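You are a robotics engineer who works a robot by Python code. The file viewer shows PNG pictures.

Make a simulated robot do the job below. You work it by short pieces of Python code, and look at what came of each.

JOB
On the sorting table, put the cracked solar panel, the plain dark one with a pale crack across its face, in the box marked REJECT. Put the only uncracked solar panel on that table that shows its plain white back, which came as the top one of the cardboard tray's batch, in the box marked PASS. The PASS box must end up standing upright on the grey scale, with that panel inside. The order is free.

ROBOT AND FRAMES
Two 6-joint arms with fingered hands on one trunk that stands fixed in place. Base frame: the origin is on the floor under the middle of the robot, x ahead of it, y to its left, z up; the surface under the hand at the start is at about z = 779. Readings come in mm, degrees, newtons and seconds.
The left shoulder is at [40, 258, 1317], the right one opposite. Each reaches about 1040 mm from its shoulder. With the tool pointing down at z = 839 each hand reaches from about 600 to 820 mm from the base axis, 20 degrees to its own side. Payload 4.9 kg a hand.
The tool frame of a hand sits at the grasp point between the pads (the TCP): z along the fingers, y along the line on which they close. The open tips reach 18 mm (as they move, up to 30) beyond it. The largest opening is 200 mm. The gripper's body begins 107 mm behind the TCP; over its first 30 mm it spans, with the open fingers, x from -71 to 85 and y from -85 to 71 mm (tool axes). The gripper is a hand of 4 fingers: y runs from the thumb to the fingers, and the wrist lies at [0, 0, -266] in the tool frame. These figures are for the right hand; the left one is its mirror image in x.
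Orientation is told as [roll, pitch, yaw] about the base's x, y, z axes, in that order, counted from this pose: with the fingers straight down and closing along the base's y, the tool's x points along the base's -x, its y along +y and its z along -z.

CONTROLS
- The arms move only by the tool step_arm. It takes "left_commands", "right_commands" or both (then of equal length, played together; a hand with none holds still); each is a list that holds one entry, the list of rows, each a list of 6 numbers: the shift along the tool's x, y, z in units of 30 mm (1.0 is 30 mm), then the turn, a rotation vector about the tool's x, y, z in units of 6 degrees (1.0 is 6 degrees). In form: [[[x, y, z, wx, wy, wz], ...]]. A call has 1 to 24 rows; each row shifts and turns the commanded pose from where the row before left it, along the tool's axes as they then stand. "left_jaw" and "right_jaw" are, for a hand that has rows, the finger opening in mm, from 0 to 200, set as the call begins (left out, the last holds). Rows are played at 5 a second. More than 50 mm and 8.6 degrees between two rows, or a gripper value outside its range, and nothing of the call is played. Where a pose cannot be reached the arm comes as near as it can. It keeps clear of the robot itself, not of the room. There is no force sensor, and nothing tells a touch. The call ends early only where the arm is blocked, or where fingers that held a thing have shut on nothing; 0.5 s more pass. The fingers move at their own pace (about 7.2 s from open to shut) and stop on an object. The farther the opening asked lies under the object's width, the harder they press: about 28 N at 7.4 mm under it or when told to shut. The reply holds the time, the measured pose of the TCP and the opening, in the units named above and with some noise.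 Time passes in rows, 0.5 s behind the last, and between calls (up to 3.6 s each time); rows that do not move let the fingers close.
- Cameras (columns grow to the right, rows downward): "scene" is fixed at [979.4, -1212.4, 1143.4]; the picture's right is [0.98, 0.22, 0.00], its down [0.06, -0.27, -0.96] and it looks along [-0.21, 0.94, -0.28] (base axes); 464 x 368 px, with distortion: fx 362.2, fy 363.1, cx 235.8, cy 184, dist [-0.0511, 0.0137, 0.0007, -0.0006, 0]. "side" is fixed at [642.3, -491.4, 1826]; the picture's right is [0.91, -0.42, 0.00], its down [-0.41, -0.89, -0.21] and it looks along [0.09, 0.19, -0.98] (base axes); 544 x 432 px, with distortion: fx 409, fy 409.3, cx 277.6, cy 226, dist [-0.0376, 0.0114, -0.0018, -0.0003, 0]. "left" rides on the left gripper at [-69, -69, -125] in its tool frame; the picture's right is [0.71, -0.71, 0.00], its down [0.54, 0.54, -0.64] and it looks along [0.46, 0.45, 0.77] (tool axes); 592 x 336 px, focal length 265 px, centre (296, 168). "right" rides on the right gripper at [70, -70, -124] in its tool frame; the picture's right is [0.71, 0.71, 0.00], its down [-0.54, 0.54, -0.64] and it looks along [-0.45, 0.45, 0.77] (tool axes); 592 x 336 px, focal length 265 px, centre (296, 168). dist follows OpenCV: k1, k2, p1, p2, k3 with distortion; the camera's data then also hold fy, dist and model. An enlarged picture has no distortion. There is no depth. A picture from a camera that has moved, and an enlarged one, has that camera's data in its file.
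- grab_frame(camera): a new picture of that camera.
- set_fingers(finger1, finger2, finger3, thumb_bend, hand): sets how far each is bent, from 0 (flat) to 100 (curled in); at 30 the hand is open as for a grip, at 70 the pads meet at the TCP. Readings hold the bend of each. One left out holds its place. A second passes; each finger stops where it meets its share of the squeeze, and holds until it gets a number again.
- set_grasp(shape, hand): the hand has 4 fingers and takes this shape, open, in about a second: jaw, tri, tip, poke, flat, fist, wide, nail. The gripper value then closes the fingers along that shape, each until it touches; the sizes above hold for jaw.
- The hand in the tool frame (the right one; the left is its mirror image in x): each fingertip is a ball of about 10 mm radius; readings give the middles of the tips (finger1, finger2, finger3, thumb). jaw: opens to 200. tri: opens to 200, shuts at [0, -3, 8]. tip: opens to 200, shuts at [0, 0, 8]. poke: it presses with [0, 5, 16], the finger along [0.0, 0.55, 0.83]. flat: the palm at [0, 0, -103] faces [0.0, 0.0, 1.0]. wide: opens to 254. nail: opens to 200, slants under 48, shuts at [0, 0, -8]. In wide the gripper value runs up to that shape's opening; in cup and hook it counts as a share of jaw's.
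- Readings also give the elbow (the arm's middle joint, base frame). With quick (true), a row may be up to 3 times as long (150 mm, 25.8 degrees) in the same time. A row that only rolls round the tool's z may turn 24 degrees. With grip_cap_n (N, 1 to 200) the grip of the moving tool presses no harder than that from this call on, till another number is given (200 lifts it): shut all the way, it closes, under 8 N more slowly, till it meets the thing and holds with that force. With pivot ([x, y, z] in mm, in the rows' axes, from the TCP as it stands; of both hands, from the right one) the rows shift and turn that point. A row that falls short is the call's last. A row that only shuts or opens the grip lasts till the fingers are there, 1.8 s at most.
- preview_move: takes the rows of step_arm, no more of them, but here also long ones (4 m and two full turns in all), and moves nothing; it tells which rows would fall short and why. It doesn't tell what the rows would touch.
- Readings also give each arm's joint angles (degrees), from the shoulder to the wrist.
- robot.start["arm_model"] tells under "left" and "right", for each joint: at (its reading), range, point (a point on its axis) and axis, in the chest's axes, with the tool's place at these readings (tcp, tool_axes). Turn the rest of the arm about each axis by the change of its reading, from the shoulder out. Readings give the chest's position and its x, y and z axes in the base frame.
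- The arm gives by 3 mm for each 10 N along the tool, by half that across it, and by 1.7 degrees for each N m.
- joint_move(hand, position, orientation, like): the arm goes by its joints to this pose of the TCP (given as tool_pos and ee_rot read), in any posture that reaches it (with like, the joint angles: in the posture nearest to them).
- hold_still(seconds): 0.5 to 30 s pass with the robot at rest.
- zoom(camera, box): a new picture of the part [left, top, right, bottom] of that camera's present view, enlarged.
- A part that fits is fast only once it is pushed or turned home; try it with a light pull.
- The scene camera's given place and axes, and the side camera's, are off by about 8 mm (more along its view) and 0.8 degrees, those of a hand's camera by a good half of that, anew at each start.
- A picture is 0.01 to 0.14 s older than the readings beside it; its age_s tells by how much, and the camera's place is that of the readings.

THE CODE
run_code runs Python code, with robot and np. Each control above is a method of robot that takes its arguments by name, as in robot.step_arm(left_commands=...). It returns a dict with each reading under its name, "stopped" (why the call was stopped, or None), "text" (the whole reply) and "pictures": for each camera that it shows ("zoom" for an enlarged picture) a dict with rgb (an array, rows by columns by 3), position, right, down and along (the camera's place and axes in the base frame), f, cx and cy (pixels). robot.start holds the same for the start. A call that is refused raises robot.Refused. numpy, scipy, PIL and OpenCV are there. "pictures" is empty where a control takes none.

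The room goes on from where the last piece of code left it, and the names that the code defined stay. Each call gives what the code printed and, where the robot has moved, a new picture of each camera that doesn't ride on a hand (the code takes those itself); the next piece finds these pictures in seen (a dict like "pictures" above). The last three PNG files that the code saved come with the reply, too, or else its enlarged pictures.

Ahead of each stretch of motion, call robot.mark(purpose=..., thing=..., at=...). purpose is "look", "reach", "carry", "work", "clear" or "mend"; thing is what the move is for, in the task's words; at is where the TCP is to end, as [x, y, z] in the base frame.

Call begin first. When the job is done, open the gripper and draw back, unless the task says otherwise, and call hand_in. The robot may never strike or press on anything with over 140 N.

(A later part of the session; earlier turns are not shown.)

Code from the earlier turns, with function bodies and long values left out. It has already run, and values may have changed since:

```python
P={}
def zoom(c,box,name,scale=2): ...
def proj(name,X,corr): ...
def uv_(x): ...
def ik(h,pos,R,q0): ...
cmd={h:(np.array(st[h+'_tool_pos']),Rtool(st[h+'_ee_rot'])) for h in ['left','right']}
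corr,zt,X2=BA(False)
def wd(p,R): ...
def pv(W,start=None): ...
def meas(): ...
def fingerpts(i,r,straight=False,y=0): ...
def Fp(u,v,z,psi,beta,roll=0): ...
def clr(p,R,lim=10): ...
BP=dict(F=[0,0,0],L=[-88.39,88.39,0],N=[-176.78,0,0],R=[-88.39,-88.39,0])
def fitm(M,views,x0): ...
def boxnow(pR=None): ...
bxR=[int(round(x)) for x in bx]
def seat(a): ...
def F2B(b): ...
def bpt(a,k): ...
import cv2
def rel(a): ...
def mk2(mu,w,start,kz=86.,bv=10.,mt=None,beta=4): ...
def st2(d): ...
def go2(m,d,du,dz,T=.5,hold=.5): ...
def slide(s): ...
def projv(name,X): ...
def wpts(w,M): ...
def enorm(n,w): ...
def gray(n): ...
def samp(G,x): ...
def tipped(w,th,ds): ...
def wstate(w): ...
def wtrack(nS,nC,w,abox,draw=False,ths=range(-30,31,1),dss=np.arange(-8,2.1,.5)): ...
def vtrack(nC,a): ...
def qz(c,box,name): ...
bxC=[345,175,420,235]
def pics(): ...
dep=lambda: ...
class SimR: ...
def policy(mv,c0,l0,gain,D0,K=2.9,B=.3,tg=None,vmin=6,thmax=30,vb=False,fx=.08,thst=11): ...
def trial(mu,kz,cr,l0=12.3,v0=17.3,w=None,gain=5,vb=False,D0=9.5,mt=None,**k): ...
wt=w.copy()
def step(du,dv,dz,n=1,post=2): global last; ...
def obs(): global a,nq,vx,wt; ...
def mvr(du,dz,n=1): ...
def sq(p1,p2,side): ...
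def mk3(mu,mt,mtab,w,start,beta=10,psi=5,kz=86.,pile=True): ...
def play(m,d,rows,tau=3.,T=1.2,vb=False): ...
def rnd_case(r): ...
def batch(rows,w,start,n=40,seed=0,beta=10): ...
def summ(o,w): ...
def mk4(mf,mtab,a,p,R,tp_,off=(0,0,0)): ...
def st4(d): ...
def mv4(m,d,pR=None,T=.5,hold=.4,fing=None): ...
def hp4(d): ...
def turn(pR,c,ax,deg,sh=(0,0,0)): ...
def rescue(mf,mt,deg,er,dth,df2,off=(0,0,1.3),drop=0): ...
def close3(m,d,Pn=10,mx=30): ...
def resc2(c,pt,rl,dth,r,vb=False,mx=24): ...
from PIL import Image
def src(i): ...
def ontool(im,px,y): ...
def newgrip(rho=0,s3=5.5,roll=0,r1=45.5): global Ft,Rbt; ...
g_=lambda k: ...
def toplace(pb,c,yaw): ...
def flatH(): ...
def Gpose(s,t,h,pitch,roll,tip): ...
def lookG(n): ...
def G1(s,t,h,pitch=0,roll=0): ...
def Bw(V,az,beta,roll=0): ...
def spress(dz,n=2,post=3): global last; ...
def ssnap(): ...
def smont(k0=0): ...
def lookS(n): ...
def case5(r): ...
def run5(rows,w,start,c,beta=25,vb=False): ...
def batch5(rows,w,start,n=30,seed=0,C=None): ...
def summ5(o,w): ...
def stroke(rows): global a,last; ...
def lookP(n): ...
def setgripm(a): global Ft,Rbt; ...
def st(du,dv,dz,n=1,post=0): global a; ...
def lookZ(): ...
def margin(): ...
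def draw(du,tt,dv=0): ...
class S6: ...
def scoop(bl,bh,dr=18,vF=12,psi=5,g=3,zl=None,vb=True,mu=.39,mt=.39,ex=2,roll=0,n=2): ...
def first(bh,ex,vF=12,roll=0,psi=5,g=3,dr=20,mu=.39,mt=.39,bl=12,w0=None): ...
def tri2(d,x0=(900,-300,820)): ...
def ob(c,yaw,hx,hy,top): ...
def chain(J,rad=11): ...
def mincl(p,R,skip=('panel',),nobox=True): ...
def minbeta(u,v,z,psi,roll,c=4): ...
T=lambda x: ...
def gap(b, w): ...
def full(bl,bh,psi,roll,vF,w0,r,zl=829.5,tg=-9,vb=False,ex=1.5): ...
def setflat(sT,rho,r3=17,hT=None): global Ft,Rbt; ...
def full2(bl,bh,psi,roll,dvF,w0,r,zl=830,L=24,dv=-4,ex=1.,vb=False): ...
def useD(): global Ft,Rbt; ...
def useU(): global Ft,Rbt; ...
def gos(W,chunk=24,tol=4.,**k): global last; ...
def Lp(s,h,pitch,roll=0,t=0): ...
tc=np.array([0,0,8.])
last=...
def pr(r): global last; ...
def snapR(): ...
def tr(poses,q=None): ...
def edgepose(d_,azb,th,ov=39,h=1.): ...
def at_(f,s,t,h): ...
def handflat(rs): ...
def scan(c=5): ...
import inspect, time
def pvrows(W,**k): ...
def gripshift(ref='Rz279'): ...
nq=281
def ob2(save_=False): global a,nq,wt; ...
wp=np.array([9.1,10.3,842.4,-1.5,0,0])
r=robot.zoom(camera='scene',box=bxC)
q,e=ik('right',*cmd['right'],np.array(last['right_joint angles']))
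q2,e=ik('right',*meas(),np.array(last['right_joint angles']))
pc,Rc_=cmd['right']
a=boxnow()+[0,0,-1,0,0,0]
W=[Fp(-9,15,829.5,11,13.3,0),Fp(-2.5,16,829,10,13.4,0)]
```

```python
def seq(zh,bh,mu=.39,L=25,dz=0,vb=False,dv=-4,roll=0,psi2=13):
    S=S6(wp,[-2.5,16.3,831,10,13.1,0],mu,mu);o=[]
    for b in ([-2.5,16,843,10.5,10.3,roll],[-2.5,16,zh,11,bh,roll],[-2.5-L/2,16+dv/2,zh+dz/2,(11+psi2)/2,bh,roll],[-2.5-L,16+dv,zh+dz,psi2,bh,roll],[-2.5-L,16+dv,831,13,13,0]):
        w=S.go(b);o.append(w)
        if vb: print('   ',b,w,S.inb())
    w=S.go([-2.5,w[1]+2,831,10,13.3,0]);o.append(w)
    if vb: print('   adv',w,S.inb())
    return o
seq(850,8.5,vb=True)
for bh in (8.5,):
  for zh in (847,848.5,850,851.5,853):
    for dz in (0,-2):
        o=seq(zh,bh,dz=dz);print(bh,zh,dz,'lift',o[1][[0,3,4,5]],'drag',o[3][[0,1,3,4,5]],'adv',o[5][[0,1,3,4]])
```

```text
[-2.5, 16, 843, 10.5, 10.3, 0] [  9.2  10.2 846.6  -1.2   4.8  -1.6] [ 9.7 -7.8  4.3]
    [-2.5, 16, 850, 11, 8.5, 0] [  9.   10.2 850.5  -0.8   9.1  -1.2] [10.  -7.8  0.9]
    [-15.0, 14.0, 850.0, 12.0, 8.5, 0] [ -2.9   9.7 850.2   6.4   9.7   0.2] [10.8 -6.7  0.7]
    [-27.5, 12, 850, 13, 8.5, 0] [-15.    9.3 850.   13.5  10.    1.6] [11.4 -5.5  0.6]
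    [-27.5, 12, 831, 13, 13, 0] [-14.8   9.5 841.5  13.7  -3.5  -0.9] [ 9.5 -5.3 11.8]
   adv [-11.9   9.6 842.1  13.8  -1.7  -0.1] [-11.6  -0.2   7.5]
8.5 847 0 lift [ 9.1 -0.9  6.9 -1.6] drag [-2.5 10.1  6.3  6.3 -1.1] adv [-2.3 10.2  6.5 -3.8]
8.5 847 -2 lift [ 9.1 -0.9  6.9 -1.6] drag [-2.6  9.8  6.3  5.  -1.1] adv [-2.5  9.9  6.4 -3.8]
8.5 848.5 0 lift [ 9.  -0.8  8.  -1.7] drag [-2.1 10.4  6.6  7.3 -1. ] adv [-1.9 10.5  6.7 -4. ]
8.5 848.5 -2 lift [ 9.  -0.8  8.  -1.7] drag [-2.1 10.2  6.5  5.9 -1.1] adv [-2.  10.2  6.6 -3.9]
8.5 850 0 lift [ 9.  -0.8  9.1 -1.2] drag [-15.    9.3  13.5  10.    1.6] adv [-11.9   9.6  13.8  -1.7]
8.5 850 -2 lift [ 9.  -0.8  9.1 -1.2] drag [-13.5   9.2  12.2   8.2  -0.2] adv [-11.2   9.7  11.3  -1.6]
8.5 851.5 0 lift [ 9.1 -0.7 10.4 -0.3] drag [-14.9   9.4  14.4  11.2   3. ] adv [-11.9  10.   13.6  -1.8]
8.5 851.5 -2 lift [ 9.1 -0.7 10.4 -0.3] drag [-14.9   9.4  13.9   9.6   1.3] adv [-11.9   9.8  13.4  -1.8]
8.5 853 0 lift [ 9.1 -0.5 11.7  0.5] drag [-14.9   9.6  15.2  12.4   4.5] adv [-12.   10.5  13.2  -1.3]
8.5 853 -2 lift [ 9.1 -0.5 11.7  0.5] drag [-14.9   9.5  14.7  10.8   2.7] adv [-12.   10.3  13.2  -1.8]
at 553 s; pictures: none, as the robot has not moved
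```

```python
robot.mark(purpose='work',thing='white panel: lift its overhang with the PASS box rim',at=[float(x) for x in Fp(-2.8,16,850,11,8.5)[0]])
W=[Fp(-3,16,843,10.3,10.5,0)];print(pv(W),clr(*W[0],8))
gos(W,v=3,w=.8);ob2();print(vtrack('C%d'%nq,a),F2B(a))
if abs(wt[0]-9)<2 and abs(wt[1]-10.2)<2 and abs(wt[3]+1.5)<3:
    W=[Fp(-3,16,850,11,8.7,0)];print(pv(W),clr(*W[0],8))
    gos(W,v=2,w=.6)
print(gripshift());ob2(True);print(vtrack('C%d'%nq,a),F2B(a))
```

```text
every row is in reach {'tray/box': 3.6, 'panel/box': -1.0}
t 554.5 stop None pos [966.7, -329.9, 860.6] rot [-11.5, -64.2, 11.1] gap 33.3 bend [56.0, 63.0, 63.0, 64.0]
  q [52.7, 5.0, 0.0, 20.7, 24.5, -10.7, -112.7] tips [[36.0, 5.0, 18.2], [-0.5, 27.1, 8.3], [-26.9, 0.8, 9.3], [-0.2, -24.6, 8.1]]
  cmd [ 966.1 -330.4  859.5] [-11.2 -64.3  10.9]
   ["right joints allow a turn about the tool's z of: [290.0, -60.0]"]
Traceback (most recent call last):
  File "code391", line 3, in <module>
    gos(W,v=3,w=.8);ob2();print(vtrack('C%d'%nq,a),F2B(a))
    ~~~^^^^^^^^^^^^
  File "code341", line 7, in gos
    if np.abs(np.array(r['right_fingertips'])-T0_).max()>tol: raise RuntimeError('grip changed')
                                                              ^^^^^^^^^^^^^^^^^^^^^^^^^^^^^^^^^^
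RuntimeError: grip changed
at 555 s; pictures: scene, side
```

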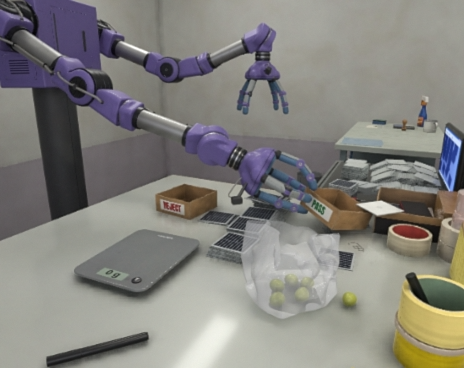

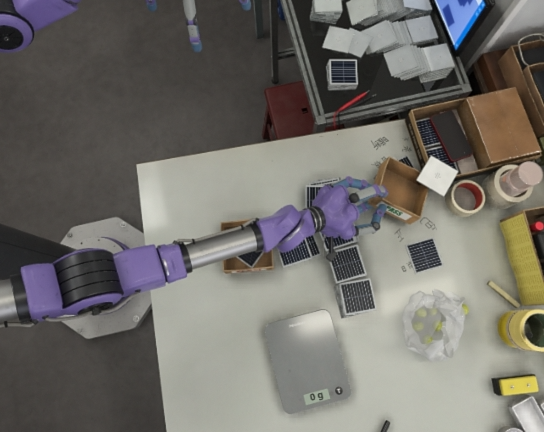

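```python
print(gripshift());ob2(True);print(vtrack('C%d'%nq,a),F2B(a));zoom('right',bxR,'Rz%d'%nq)
for n in ('S%d'%nq,'C%d'%nq): print(n,{k:proj(n,bpt(a,k),corr).round() for k in ('F','Fb','R','L')})
```

```text
(3, 0, 0.89)
S285 (435, 544, 3) 1987.9 -459.8 496.1
C285 (374, 464, 3) 2180.4 -660.7 59.4
285 554.5 cmd [ -3.   16.  843.   10.3  10.5   0. ] box [ -2.5  16.3 843.8  10.2  10.6  -0.2] 
    panel [  9.2  10.  842.7  -1.3   0.1  -0.2] 0.2 170 gap -7.9 inb [10.4 -8.2  0.8] wd 770.1
[-13.2  14.5 785.2] [-11.5  14.5 794.7  10.2  10.6  -0.2]
Rz285 (336, 592, 3) 523.0 258.5 233.1
S285 {'F': array([597., 488.]), 'Fb': array([502., 562.]), 'R': array([482., 903.]), 'L': array([162., 299.])}
C285 {'F': array([365., 377.]), 'Fb': array([291., 597.]), 'R': array([-60., 412.]), 'L': array([-79., 147.])}
at 555 s; pictures: S285.png, C285.png, Rz285.png
```

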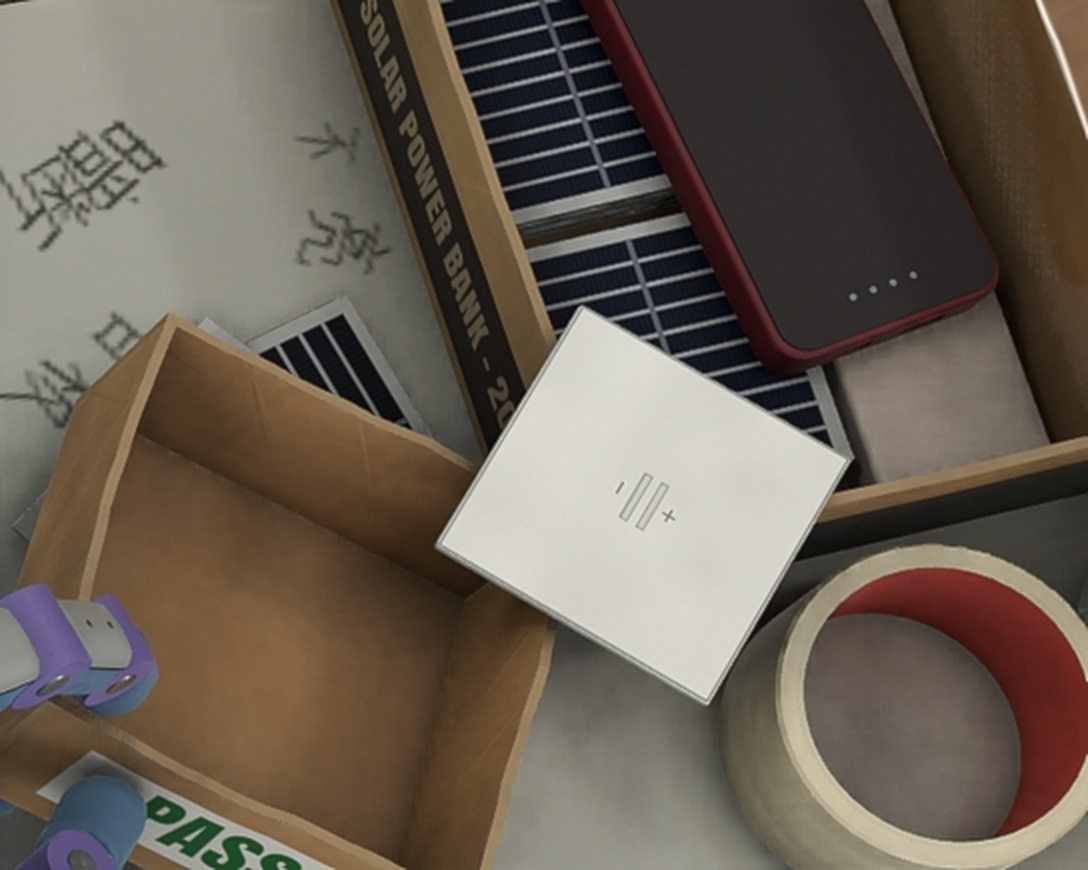

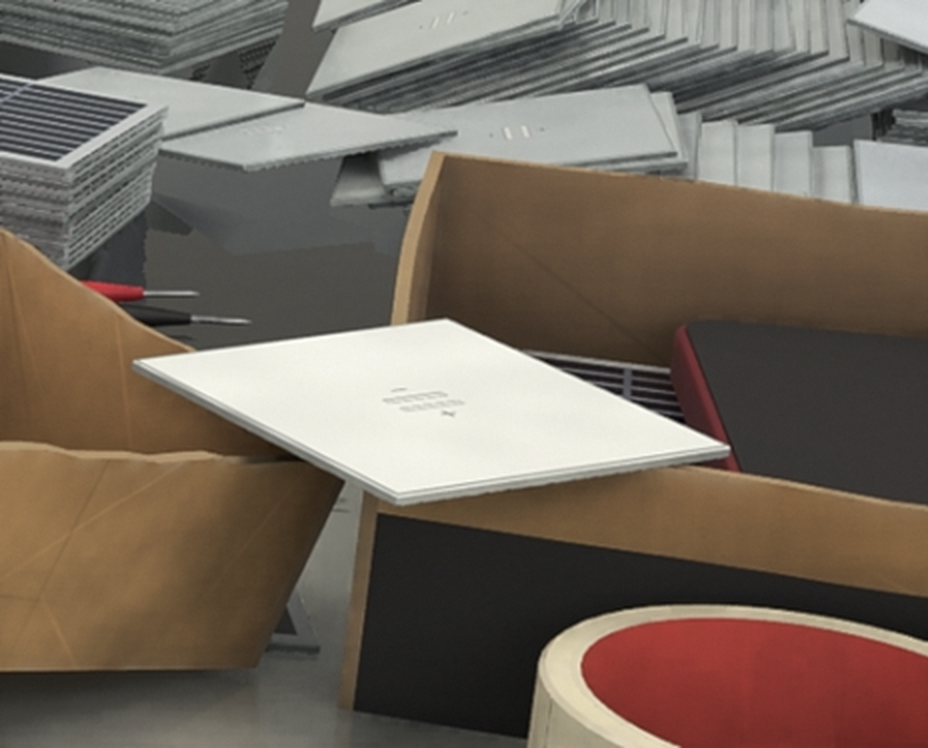

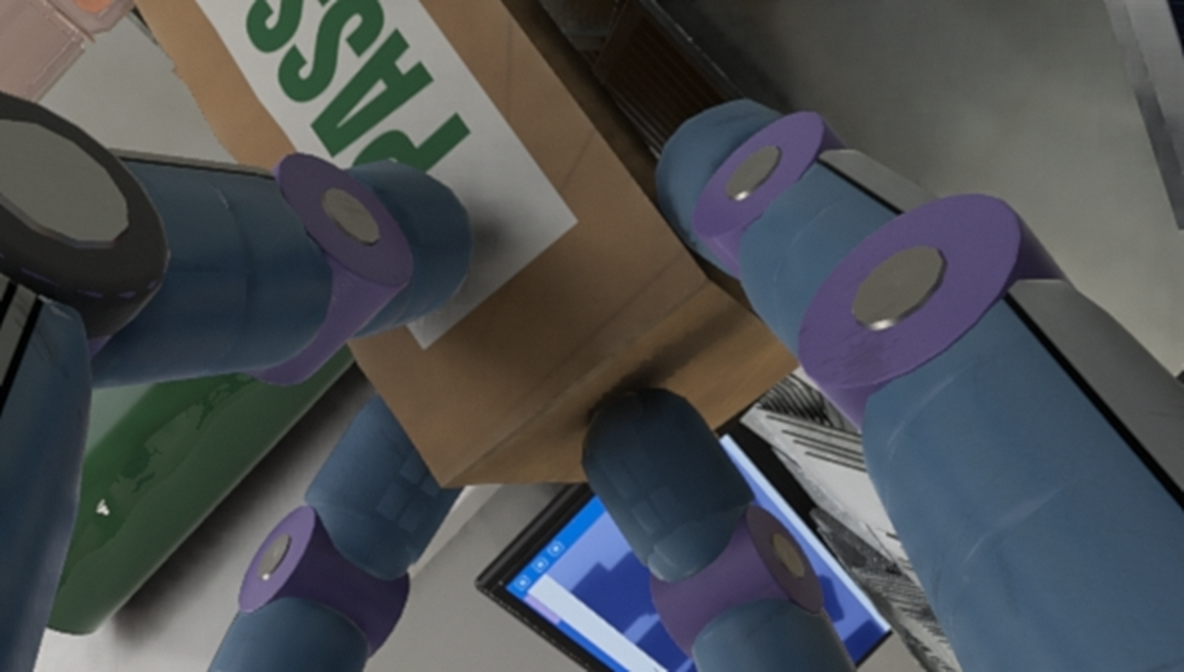

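```python
import re
out=[]
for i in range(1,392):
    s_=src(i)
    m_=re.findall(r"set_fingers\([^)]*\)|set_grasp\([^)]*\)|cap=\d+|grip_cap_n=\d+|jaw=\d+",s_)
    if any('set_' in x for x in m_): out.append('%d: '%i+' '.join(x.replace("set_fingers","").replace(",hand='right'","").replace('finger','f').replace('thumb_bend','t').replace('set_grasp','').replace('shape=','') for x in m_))
print('\n'.join(out))
```

```text
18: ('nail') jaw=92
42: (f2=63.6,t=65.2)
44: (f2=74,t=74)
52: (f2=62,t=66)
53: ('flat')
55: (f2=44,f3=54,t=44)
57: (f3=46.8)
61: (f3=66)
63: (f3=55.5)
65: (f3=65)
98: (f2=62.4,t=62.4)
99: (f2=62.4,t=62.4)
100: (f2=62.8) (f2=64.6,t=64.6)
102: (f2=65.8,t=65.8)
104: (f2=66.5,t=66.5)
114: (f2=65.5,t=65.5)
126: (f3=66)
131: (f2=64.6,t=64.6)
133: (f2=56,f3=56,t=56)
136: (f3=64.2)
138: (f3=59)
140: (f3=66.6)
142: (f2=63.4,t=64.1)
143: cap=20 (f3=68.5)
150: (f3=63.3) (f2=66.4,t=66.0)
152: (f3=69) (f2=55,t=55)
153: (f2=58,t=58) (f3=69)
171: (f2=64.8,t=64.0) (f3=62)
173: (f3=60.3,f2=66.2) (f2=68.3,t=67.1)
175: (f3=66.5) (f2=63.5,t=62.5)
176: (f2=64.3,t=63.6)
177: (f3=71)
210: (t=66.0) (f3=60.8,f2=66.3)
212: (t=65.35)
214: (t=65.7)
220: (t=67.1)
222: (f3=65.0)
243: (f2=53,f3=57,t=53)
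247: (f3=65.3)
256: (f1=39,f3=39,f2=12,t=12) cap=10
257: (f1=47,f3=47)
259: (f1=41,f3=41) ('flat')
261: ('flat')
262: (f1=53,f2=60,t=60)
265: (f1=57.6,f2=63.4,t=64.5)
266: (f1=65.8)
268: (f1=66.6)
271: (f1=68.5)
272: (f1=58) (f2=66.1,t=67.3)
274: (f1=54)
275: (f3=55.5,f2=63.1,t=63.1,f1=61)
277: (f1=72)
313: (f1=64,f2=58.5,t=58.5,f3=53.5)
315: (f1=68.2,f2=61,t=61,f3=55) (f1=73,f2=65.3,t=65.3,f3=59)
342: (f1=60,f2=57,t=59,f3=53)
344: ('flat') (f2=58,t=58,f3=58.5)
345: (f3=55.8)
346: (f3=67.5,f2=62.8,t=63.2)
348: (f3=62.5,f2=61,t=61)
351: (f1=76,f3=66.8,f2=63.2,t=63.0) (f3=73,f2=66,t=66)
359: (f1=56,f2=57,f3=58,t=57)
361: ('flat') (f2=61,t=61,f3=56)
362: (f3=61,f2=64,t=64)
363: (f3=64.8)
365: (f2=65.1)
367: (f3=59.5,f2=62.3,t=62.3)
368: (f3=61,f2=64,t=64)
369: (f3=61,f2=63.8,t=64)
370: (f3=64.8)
at 555 s; pictures: none, as the robot has not moved
```

```python
zoom('side',[335,150,445,238],'Sp286');zoom('scene',[275,165,385,253],'Cp286');zoom('scene',[280,170,335,214],'Cg286')
```

```text
Sp286 (435, 544, 3) 2001.6 -281.1 374.4
Cp286 (374, 464, 3) 1507.2 -163.5 82.1
Cg286 (374, 464, 3) 3035.2 -371.0 120.0
at 555 s; pictures: Sp286.png, Cp286.png, Cg286.png
```

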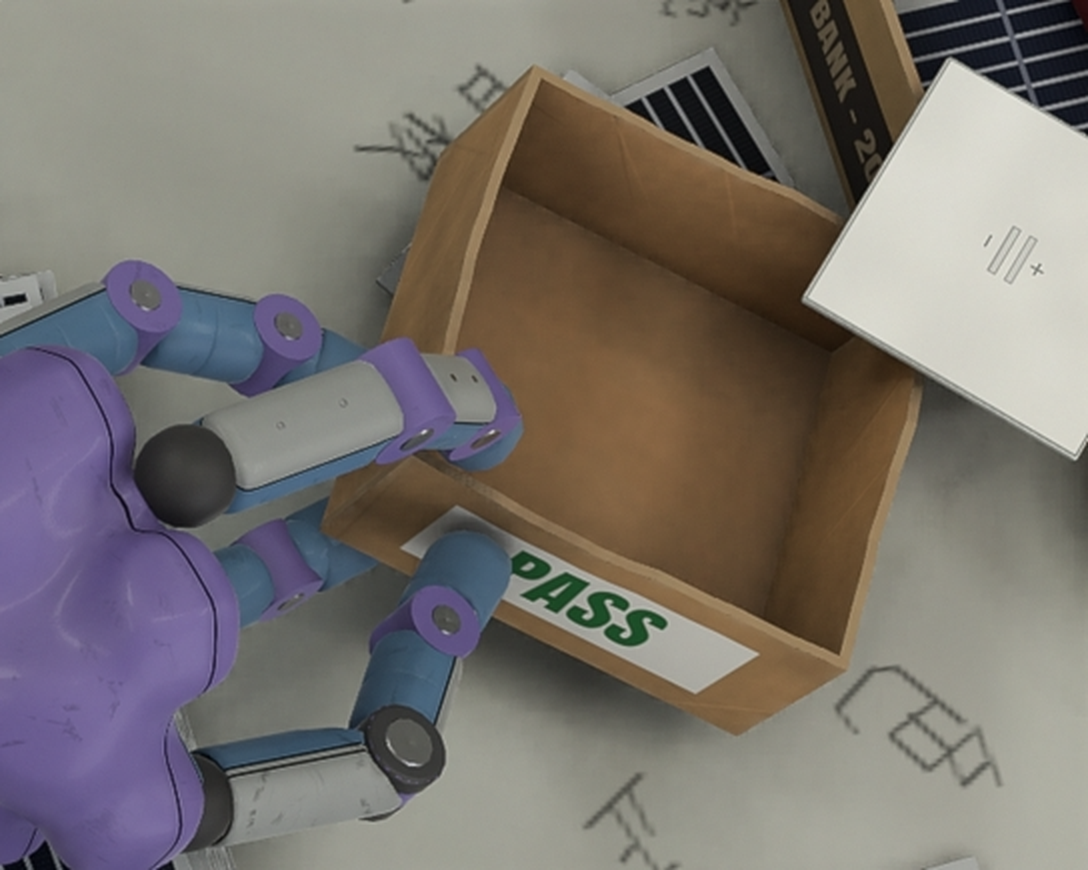

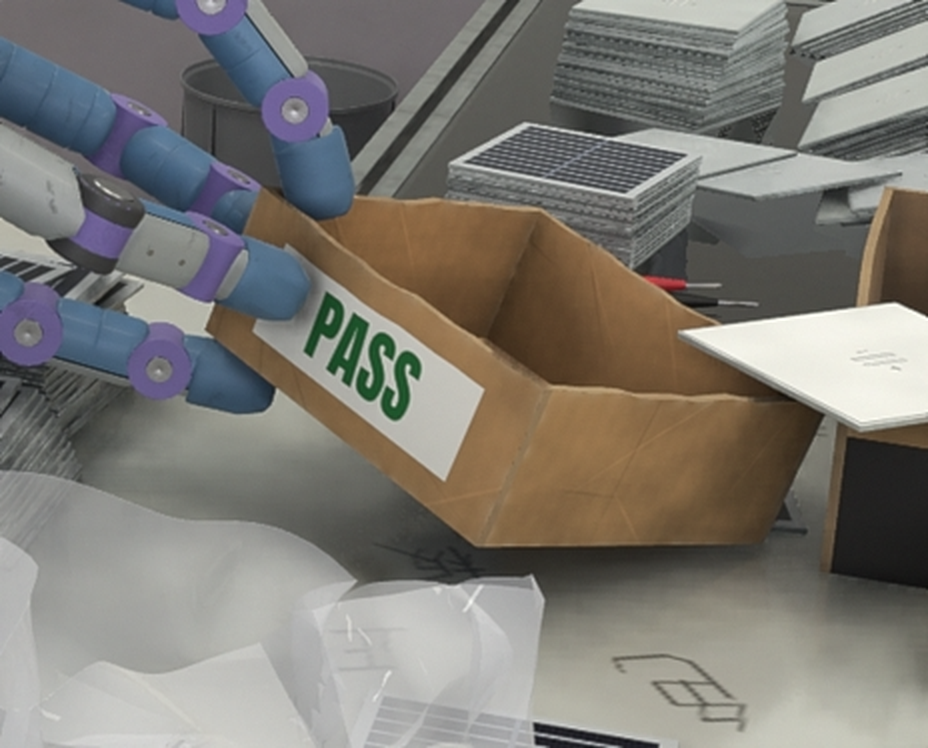

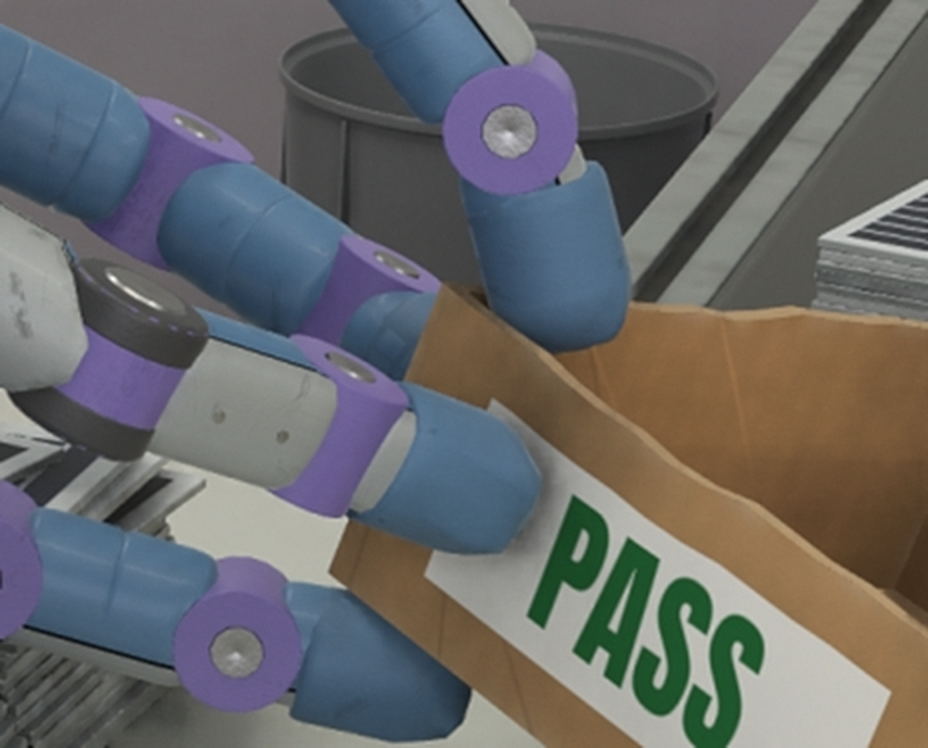

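```python
aB,e=fitm(BP,{'Sp286':dict(L=(535,65),R=(848,670),Lb=(440,158),Nb=(321,530),Rb=(739,736)),'Cp286':dict(L=(541,209),R=(549,384),N=(262,187),Nb=(206,329),Fb=(764,545),Rb=(480,547))},boxnow());print(aB,e)
seat(aB);rel(aB);print({k:(uv_(bpt(aB,k))) for k in BP});print(gap(aB,wp))
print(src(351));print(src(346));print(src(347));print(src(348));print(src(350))
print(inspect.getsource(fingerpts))
```

```text
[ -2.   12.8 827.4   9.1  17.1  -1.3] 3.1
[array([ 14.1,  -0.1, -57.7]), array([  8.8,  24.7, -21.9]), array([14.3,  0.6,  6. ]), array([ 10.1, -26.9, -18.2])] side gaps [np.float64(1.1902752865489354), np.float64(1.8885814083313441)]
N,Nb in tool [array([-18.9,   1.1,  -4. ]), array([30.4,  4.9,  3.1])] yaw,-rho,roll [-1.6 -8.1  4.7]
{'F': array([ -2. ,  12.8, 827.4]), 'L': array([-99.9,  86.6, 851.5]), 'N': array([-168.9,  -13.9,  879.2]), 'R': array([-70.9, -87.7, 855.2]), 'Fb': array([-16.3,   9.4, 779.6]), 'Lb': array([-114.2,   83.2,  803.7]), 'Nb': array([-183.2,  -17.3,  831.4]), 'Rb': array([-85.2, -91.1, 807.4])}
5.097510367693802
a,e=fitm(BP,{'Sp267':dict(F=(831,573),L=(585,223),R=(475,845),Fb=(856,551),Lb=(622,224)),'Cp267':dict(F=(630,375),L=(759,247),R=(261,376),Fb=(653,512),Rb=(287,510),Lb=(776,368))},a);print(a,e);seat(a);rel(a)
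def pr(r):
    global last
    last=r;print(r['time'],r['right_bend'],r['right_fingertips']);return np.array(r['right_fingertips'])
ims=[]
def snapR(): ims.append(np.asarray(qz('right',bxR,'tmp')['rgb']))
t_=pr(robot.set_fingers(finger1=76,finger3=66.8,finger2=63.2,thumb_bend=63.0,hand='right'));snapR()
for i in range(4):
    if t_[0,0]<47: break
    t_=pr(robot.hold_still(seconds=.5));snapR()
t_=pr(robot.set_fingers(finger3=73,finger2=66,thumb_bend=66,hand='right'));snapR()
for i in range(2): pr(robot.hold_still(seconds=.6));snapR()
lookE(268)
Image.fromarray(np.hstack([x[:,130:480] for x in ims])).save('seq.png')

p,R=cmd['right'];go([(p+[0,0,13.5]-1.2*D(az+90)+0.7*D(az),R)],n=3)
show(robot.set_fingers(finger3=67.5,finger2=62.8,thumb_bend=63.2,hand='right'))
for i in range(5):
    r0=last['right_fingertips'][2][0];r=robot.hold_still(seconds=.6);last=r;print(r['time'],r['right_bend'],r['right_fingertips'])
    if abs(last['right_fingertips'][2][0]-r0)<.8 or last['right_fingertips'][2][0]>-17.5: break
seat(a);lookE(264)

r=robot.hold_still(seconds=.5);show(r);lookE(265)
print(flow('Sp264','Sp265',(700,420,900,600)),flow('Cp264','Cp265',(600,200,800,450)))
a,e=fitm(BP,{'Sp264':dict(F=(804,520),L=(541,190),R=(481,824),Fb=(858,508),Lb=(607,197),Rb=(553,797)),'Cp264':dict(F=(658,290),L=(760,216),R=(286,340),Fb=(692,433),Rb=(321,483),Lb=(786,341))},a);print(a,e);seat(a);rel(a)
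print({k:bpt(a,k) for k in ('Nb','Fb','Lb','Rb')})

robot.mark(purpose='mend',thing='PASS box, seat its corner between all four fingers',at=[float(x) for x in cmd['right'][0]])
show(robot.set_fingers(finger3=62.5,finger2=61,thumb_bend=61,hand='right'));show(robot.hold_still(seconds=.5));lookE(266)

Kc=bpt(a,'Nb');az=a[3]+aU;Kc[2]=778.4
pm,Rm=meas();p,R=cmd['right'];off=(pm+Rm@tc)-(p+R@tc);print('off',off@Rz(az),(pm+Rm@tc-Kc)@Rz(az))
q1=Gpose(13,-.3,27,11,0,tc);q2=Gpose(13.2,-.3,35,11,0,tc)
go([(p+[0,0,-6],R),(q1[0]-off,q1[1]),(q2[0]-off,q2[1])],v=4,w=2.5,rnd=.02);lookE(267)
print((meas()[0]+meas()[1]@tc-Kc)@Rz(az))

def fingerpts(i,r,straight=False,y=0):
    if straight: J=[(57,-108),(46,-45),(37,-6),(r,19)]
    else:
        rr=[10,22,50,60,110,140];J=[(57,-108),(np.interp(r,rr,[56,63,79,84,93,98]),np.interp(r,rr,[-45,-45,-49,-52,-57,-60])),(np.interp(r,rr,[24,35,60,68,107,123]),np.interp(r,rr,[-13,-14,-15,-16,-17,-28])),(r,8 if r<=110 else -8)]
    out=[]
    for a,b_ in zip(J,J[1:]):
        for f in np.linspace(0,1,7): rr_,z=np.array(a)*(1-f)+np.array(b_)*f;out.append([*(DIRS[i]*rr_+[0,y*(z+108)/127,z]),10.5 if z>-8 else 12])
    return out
at 555 s; pictures: none, as the robot has not moved
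```

```python
zoom('scene',[200,170,310,258],'Ch2')
A_=np.asarray(P['Rz279']['rgb']);B_=np.asarray(P['Rz285']['rgb'])
g=lambda x:cv2.cvtColor(x,cv2.COLOR_RGB2GRAY)
Image.fromarray(np.clip(np.dstack([g(A_),g(B_),g(B_)]).astype(float)*1.8,0,255).astype(np.uint8)).resize((1184,672)).save('cmp.png')
print(last['text'])
```

```text
Ch2 (374, 464, 3) 1522.3 150.6 60.5
time: 554.5
left_tool_pos: [766.3, 237.0, 1025.7]
left_ee_rot: [-0.1, 0.0, -24.8]
left_finger_gap: 199.7
left_shape: jaw
left_bend: [30.0, 30.0, 30.0, 30.0]
left_fingertips: [[-109.9, 0.3, 8.3], [-0.2, 109.8, 7.7], [110.3, 0.2, 7.6], [-0.5, -109.9, 8.2]]
left_joint angles: [61.9, -1.9, 0.0, 50.4, 58.4, -147.0, 125.8]
left_elbow: [385.8, 245.2, 1168.0]
right_tool_pos: [966.7, -329.9, 860.6]
right_ee_rot: [-11.5, -64.2, 11.1]
right_finger_gap: 33.3
right_shape: fingers
right_bend: [56.0, 63.0, 63.0, 64.0]
right_fingertips: [[36.0, 5.0, 18.2], [-0.5, 27.1, 8.3], [-26.9, 0.8, 9.3], [-0.2, -24.6, 8.1]]
right_joint angles: [52.7, 5.0, 0.0, 20.7, 24.5, -10.7, -112.7]
right_elbow: [352.9, -291.2, 1115.3]
right joints allow a turn about the tool's z of: [290.0, -60.0]
chest position: [0.6, -0.3, 1317.4]
chest axes: [[1.0, 0.0, 0.0], [0.0, 1.0, 0.0], [0.0, 0.0, 1.0]]
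at 555 s; pictures: Ch2.png, cmp.png
```

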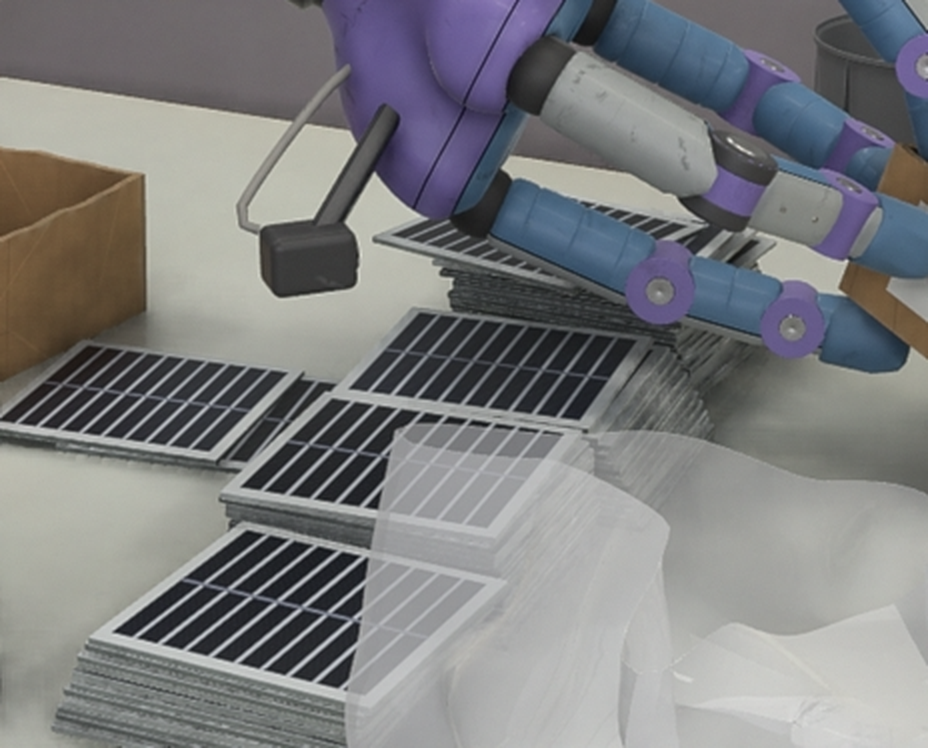

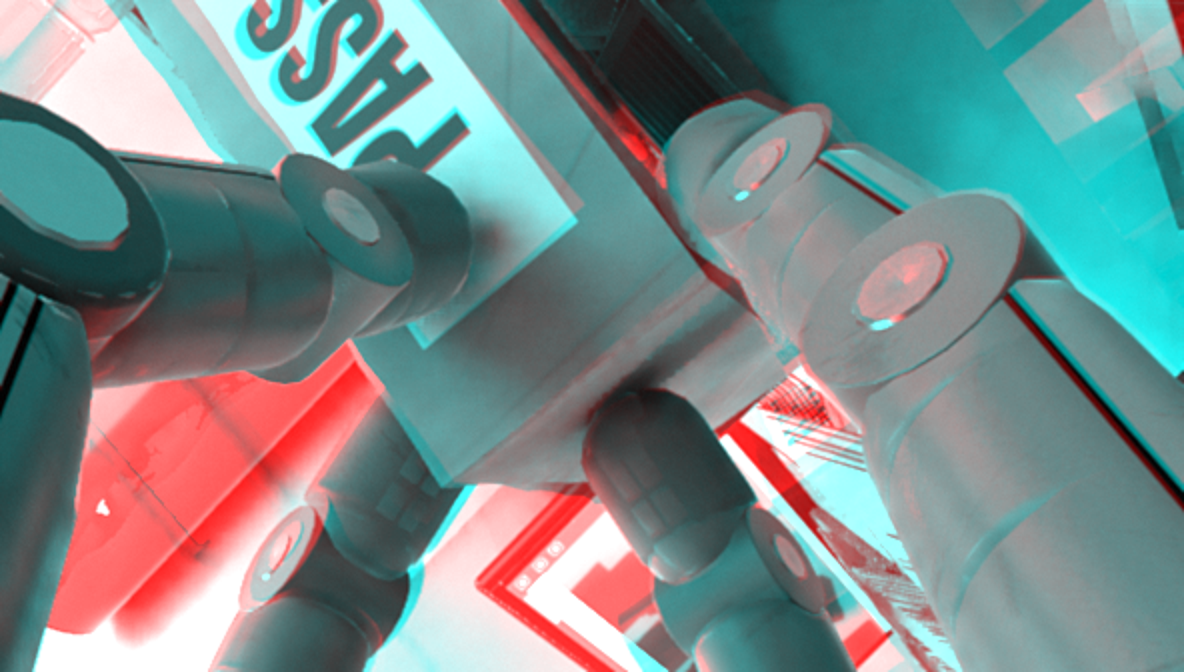

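```python
Image.fromarray(np.vstack([np.hstack([np.asarray(P[n]['rgb']) for n in ns]) for ns in (('Rz263','Rz264'),('Rz267','Rz268'),('Rz279','Rz285'))] if 'Rz263' in P else [np.hstack([np.asarray(P[n]['rgb']) for n in ns]) for ns in (('Rz266','Rz264'),('Rz267','Rz268'),('Rz279','Rz285'))])).save('cmp.png')
Image.fromarray(np.hstack([np.asarray(P[n]['rgb']) for n in ('Cp264','Cp268')])).resize((1856,748)).save('cmp2.png')
print(last['text'][:0], tc)
```

```text
[0. 0. 8.]
at 555 s; pictures: cmp.png, cmp2.png
```

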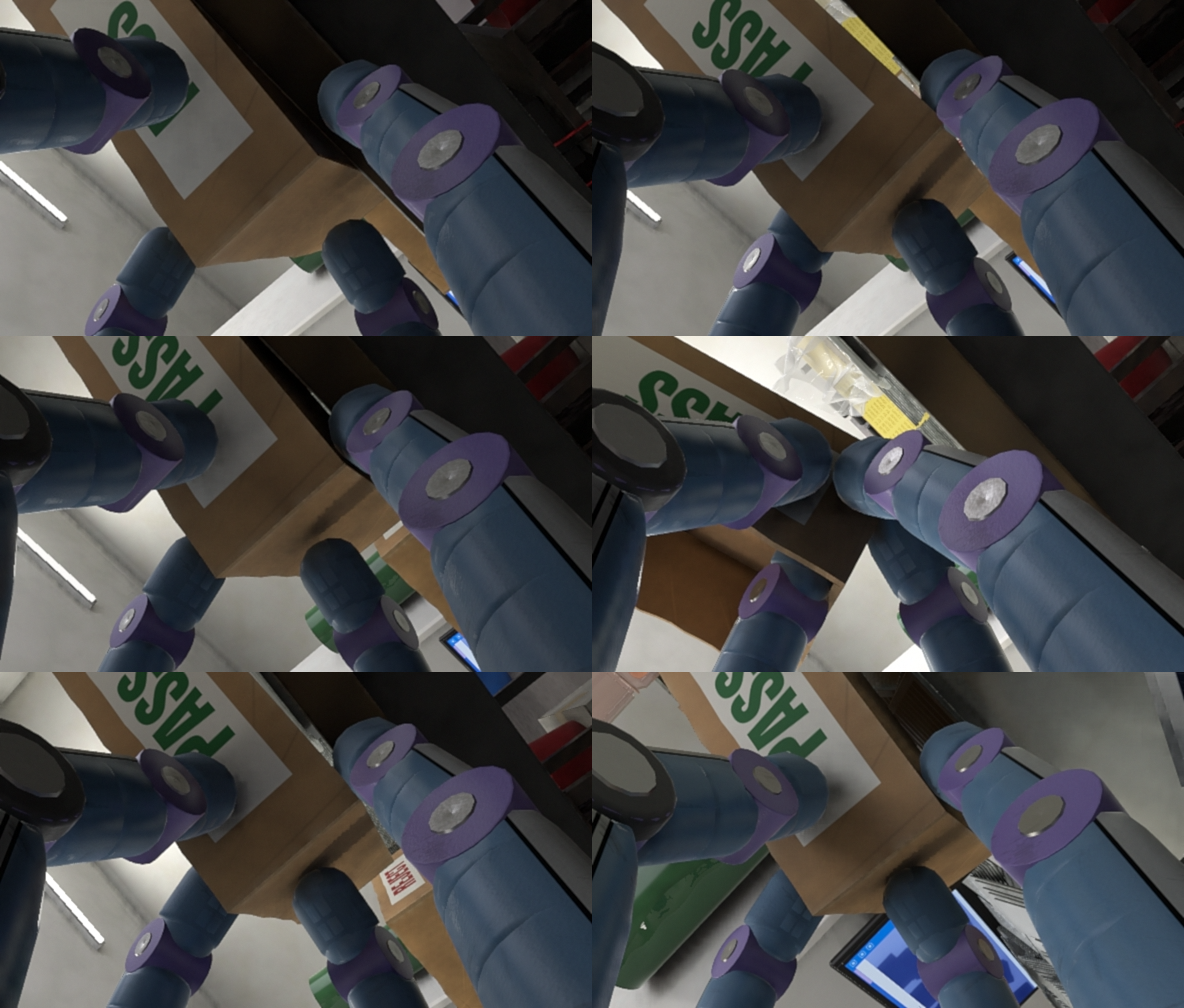

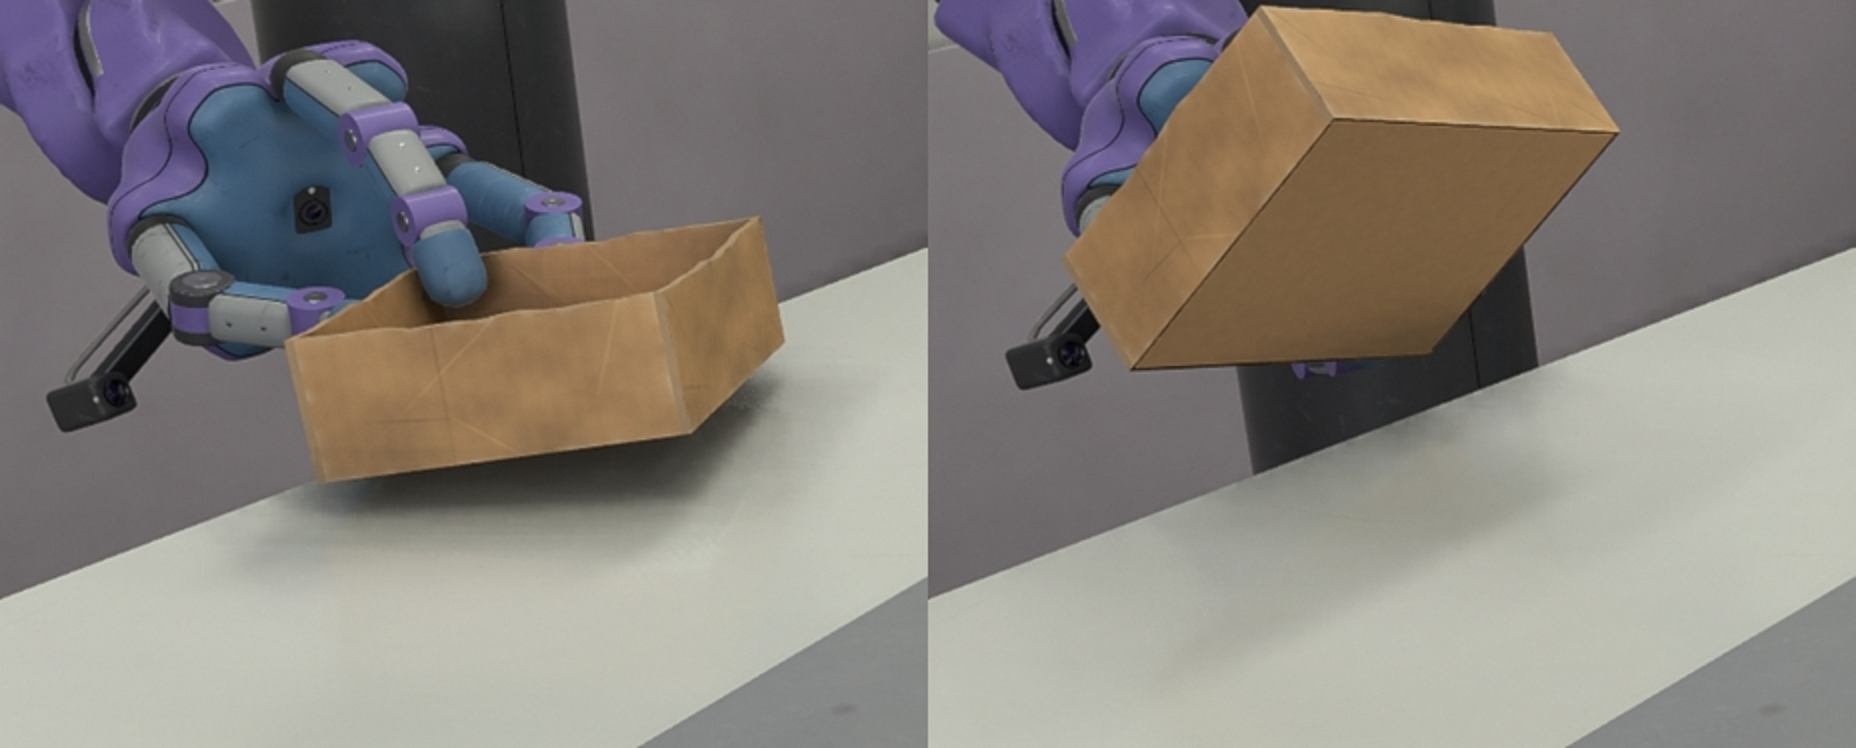

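```python
Image.fromarray(np.hstack([np.asarray(P[n]['rgb']) for n in ('Cs245','Cs246')])).resize((1856,748)).save('cmp2.png')
Image.fromarray(np.vstack([np.hstack([np.asarray(P[n]['rgb']) for n in ns]) for ns in (('Rz243a','Rz243'),('Rz245','Rz247'))])).save('cmp.png')
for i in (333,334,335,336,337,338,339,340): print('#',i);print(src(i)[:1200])
```

```text
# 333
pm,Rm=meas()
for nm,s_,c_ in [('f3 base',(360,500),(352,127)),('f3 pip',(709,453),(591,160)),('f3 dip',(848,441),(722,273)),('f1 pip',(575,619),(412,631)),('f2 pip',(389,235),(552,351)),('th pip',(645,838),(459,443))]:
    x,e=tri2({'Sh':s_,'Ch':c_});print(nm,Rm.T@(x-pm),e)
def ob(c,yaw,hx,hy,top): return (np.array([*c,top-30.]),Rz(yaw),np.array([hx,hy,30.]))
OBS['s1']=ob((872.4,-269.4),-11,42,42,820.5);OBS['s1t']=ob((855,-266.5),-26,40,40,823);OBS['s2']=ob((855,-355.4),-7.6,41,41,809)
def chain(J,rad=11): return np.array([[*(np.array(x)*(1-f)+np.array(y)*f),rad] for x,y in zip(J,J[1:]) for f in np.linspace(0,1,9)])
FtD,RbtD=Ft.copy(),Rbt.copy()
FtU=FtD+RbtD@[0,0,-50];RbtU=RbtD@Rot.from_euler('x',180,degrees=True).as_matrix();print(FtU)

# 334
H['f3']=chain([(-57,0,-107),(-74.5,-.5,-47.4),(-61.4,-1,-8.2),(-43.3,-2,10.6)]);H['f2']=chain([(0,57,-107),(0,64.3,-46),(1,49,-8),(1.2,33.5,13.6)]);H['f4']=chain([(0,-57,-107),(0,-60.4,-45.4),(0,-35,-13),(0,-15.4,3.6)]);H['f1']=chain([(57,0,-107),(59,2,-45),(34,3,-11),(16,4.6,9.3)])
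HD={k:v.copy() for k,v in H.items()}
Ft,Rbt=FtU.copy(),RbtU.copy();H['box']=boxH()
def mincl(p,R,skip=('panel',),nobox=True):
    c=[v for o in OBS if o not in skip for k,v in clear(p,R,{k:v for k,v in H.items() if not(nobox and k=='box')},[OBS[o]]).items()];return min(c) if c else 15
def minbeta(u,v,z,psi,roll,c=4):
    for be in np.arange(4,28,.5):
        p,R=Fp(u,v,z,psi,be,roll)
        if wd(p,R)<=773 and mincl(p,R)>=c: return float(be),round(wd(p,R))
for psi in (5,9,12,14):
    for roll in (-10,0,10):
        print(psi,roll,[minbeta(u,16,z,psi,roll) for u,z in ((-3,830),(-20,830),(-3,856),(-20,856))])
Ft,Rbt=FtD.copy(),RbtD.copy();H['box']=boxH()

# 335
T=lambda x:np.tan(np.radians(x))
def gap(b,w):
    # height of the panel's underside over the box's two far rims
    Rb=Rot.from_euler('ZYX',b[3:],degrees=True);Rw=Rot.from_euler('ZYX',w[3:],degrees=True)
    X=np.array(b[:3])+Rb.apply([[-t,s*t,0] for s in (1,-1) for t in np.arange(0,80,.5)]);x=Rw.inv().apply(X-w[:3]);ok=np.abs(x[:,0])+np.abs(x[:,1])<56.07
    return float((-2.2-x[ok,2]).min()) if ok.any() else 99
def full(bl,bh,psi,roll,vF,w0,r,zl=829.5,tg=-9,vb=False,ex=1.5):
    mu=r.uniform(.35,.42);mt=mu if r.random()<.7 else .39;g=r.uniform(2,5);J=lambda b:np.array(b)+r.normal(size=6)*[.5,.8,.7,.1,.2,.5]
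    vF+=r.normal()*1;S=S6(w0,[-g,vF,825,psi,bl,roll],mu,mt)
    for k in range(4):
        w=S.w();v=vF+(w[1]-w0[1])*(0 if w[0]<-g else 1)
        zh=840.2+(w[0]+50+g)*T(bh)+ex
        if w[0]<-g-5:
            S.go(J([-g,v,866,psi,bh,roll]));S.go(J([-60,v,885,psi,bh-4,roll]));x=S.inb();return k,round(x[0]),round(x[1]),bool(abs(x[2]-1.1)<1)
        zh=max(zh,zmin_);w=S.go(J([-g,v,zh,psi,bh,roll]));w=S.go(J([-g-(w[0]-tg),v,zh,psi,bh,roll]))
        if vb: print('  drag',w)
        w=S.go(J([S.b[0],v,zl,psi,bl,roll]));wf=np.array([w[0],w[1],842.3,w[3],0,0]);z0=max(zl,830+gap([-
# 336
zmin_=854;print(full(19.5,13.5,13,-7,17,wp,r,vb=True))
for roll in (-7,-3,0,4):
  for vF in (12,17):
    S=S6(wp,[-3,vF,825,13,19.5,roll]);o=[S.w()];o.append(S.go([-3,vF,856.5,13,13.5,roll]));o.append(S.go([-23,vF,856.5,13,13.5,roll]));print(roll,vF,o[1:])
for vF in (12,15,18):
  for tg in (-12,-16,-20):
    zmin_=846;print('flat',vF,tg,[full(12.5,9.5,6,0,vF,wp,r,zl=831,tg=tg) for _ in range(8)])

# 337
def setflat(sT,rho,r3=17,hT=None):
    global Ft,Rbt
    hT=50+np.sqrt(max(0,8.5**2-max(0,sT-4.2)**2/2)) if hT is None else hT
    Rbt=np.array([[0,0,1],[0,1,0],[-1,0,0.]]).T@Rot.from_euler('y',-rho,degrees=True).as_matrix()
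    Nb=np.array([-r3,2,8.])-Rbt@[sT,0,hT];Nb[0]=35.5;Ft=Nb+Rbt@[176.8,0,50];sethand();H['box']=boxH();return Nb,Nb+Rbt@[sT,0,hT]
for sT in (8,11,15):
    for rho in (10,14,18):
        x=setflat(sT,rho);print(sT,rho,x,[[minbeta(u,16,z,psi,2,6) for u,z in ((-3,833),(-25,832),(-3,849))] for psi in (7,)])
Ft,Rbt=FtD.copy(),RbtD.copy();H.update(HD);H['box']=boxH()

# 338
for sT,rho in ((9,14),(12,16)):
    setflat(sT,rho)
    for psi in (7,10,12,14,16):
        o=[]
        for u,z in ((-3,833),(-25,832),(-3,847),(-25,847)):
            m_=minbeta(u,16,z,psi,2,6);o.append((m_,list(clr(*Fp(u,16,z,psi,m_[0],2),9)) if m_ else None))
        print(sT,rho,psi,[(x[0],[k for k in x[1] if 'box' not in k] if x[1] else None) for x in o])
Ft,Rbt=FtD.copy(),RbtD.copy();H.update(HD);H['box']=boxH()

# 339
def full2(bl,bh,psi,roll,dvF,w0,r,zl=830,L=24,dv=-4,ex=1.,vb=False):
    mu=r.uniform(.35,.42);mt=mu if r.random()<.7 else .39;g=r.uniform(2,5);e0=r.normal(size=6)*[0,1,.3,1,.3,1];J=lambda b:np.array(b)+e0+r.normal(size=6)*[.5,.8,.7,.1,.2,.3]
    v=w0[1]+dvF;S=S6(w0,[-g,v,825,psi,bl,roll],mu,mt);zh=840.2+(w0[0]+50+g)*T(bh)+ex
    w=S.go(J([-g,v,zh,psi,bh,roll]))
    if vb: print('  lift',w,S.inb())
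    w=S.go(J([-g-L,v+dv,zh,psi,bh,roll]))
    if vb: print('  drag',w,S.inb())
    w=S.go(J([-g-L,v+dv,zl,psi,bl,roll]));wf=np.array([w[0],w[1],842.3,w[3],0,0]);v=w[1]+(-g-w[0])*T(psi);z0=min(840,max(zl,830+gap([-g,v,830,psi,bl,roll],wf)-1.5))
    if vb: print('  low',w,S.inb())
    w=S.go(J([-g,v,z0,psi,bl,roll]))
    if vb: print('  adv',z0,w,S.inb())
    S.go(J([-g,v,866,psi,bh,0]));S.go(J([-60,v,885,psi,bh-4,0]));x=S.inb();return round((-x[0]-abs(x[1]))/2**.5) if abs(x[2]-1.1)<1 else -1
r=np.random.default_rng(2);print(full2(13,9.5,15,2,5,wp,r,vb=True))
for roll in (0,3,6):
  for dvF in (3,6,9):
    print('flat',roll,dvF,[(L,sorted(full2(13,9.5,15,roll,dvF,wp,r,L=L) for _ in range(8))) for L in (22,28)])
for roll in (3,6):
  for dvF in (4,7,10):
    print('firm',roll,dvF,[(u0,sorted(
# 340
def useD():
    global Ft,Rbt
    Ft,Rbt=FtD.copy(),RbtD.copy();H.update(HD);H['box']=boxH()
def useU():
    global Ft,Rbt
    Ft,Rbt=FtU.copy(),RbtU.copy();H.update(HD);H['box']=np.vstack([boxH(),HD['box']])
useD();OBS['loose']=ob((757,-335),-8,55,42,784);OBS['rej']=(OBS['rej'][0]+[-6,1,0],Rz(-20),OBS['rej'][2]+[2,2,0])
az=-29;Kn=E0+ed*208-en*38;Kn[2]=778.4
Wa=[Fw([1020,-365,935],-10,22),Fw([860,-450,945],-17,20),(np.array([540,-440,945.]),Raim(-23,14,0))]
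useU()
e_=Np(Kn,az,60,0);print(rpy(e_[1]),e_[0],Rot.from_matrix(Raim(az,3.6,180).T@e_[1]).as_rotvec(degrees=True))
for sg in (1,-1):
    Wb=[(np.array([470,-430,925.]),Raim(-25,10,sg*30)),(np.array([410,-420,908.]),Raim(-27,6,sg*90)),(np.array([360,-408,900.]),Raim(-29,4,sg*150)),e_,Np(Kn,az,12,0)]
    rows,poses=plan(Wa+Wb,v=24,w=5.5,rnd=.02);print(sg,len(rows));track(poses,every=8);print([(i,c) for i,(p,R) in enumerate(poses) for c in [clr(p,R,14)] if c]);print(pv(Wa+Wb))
at 555 s; pictures: cmp2.png, cmp.png
```

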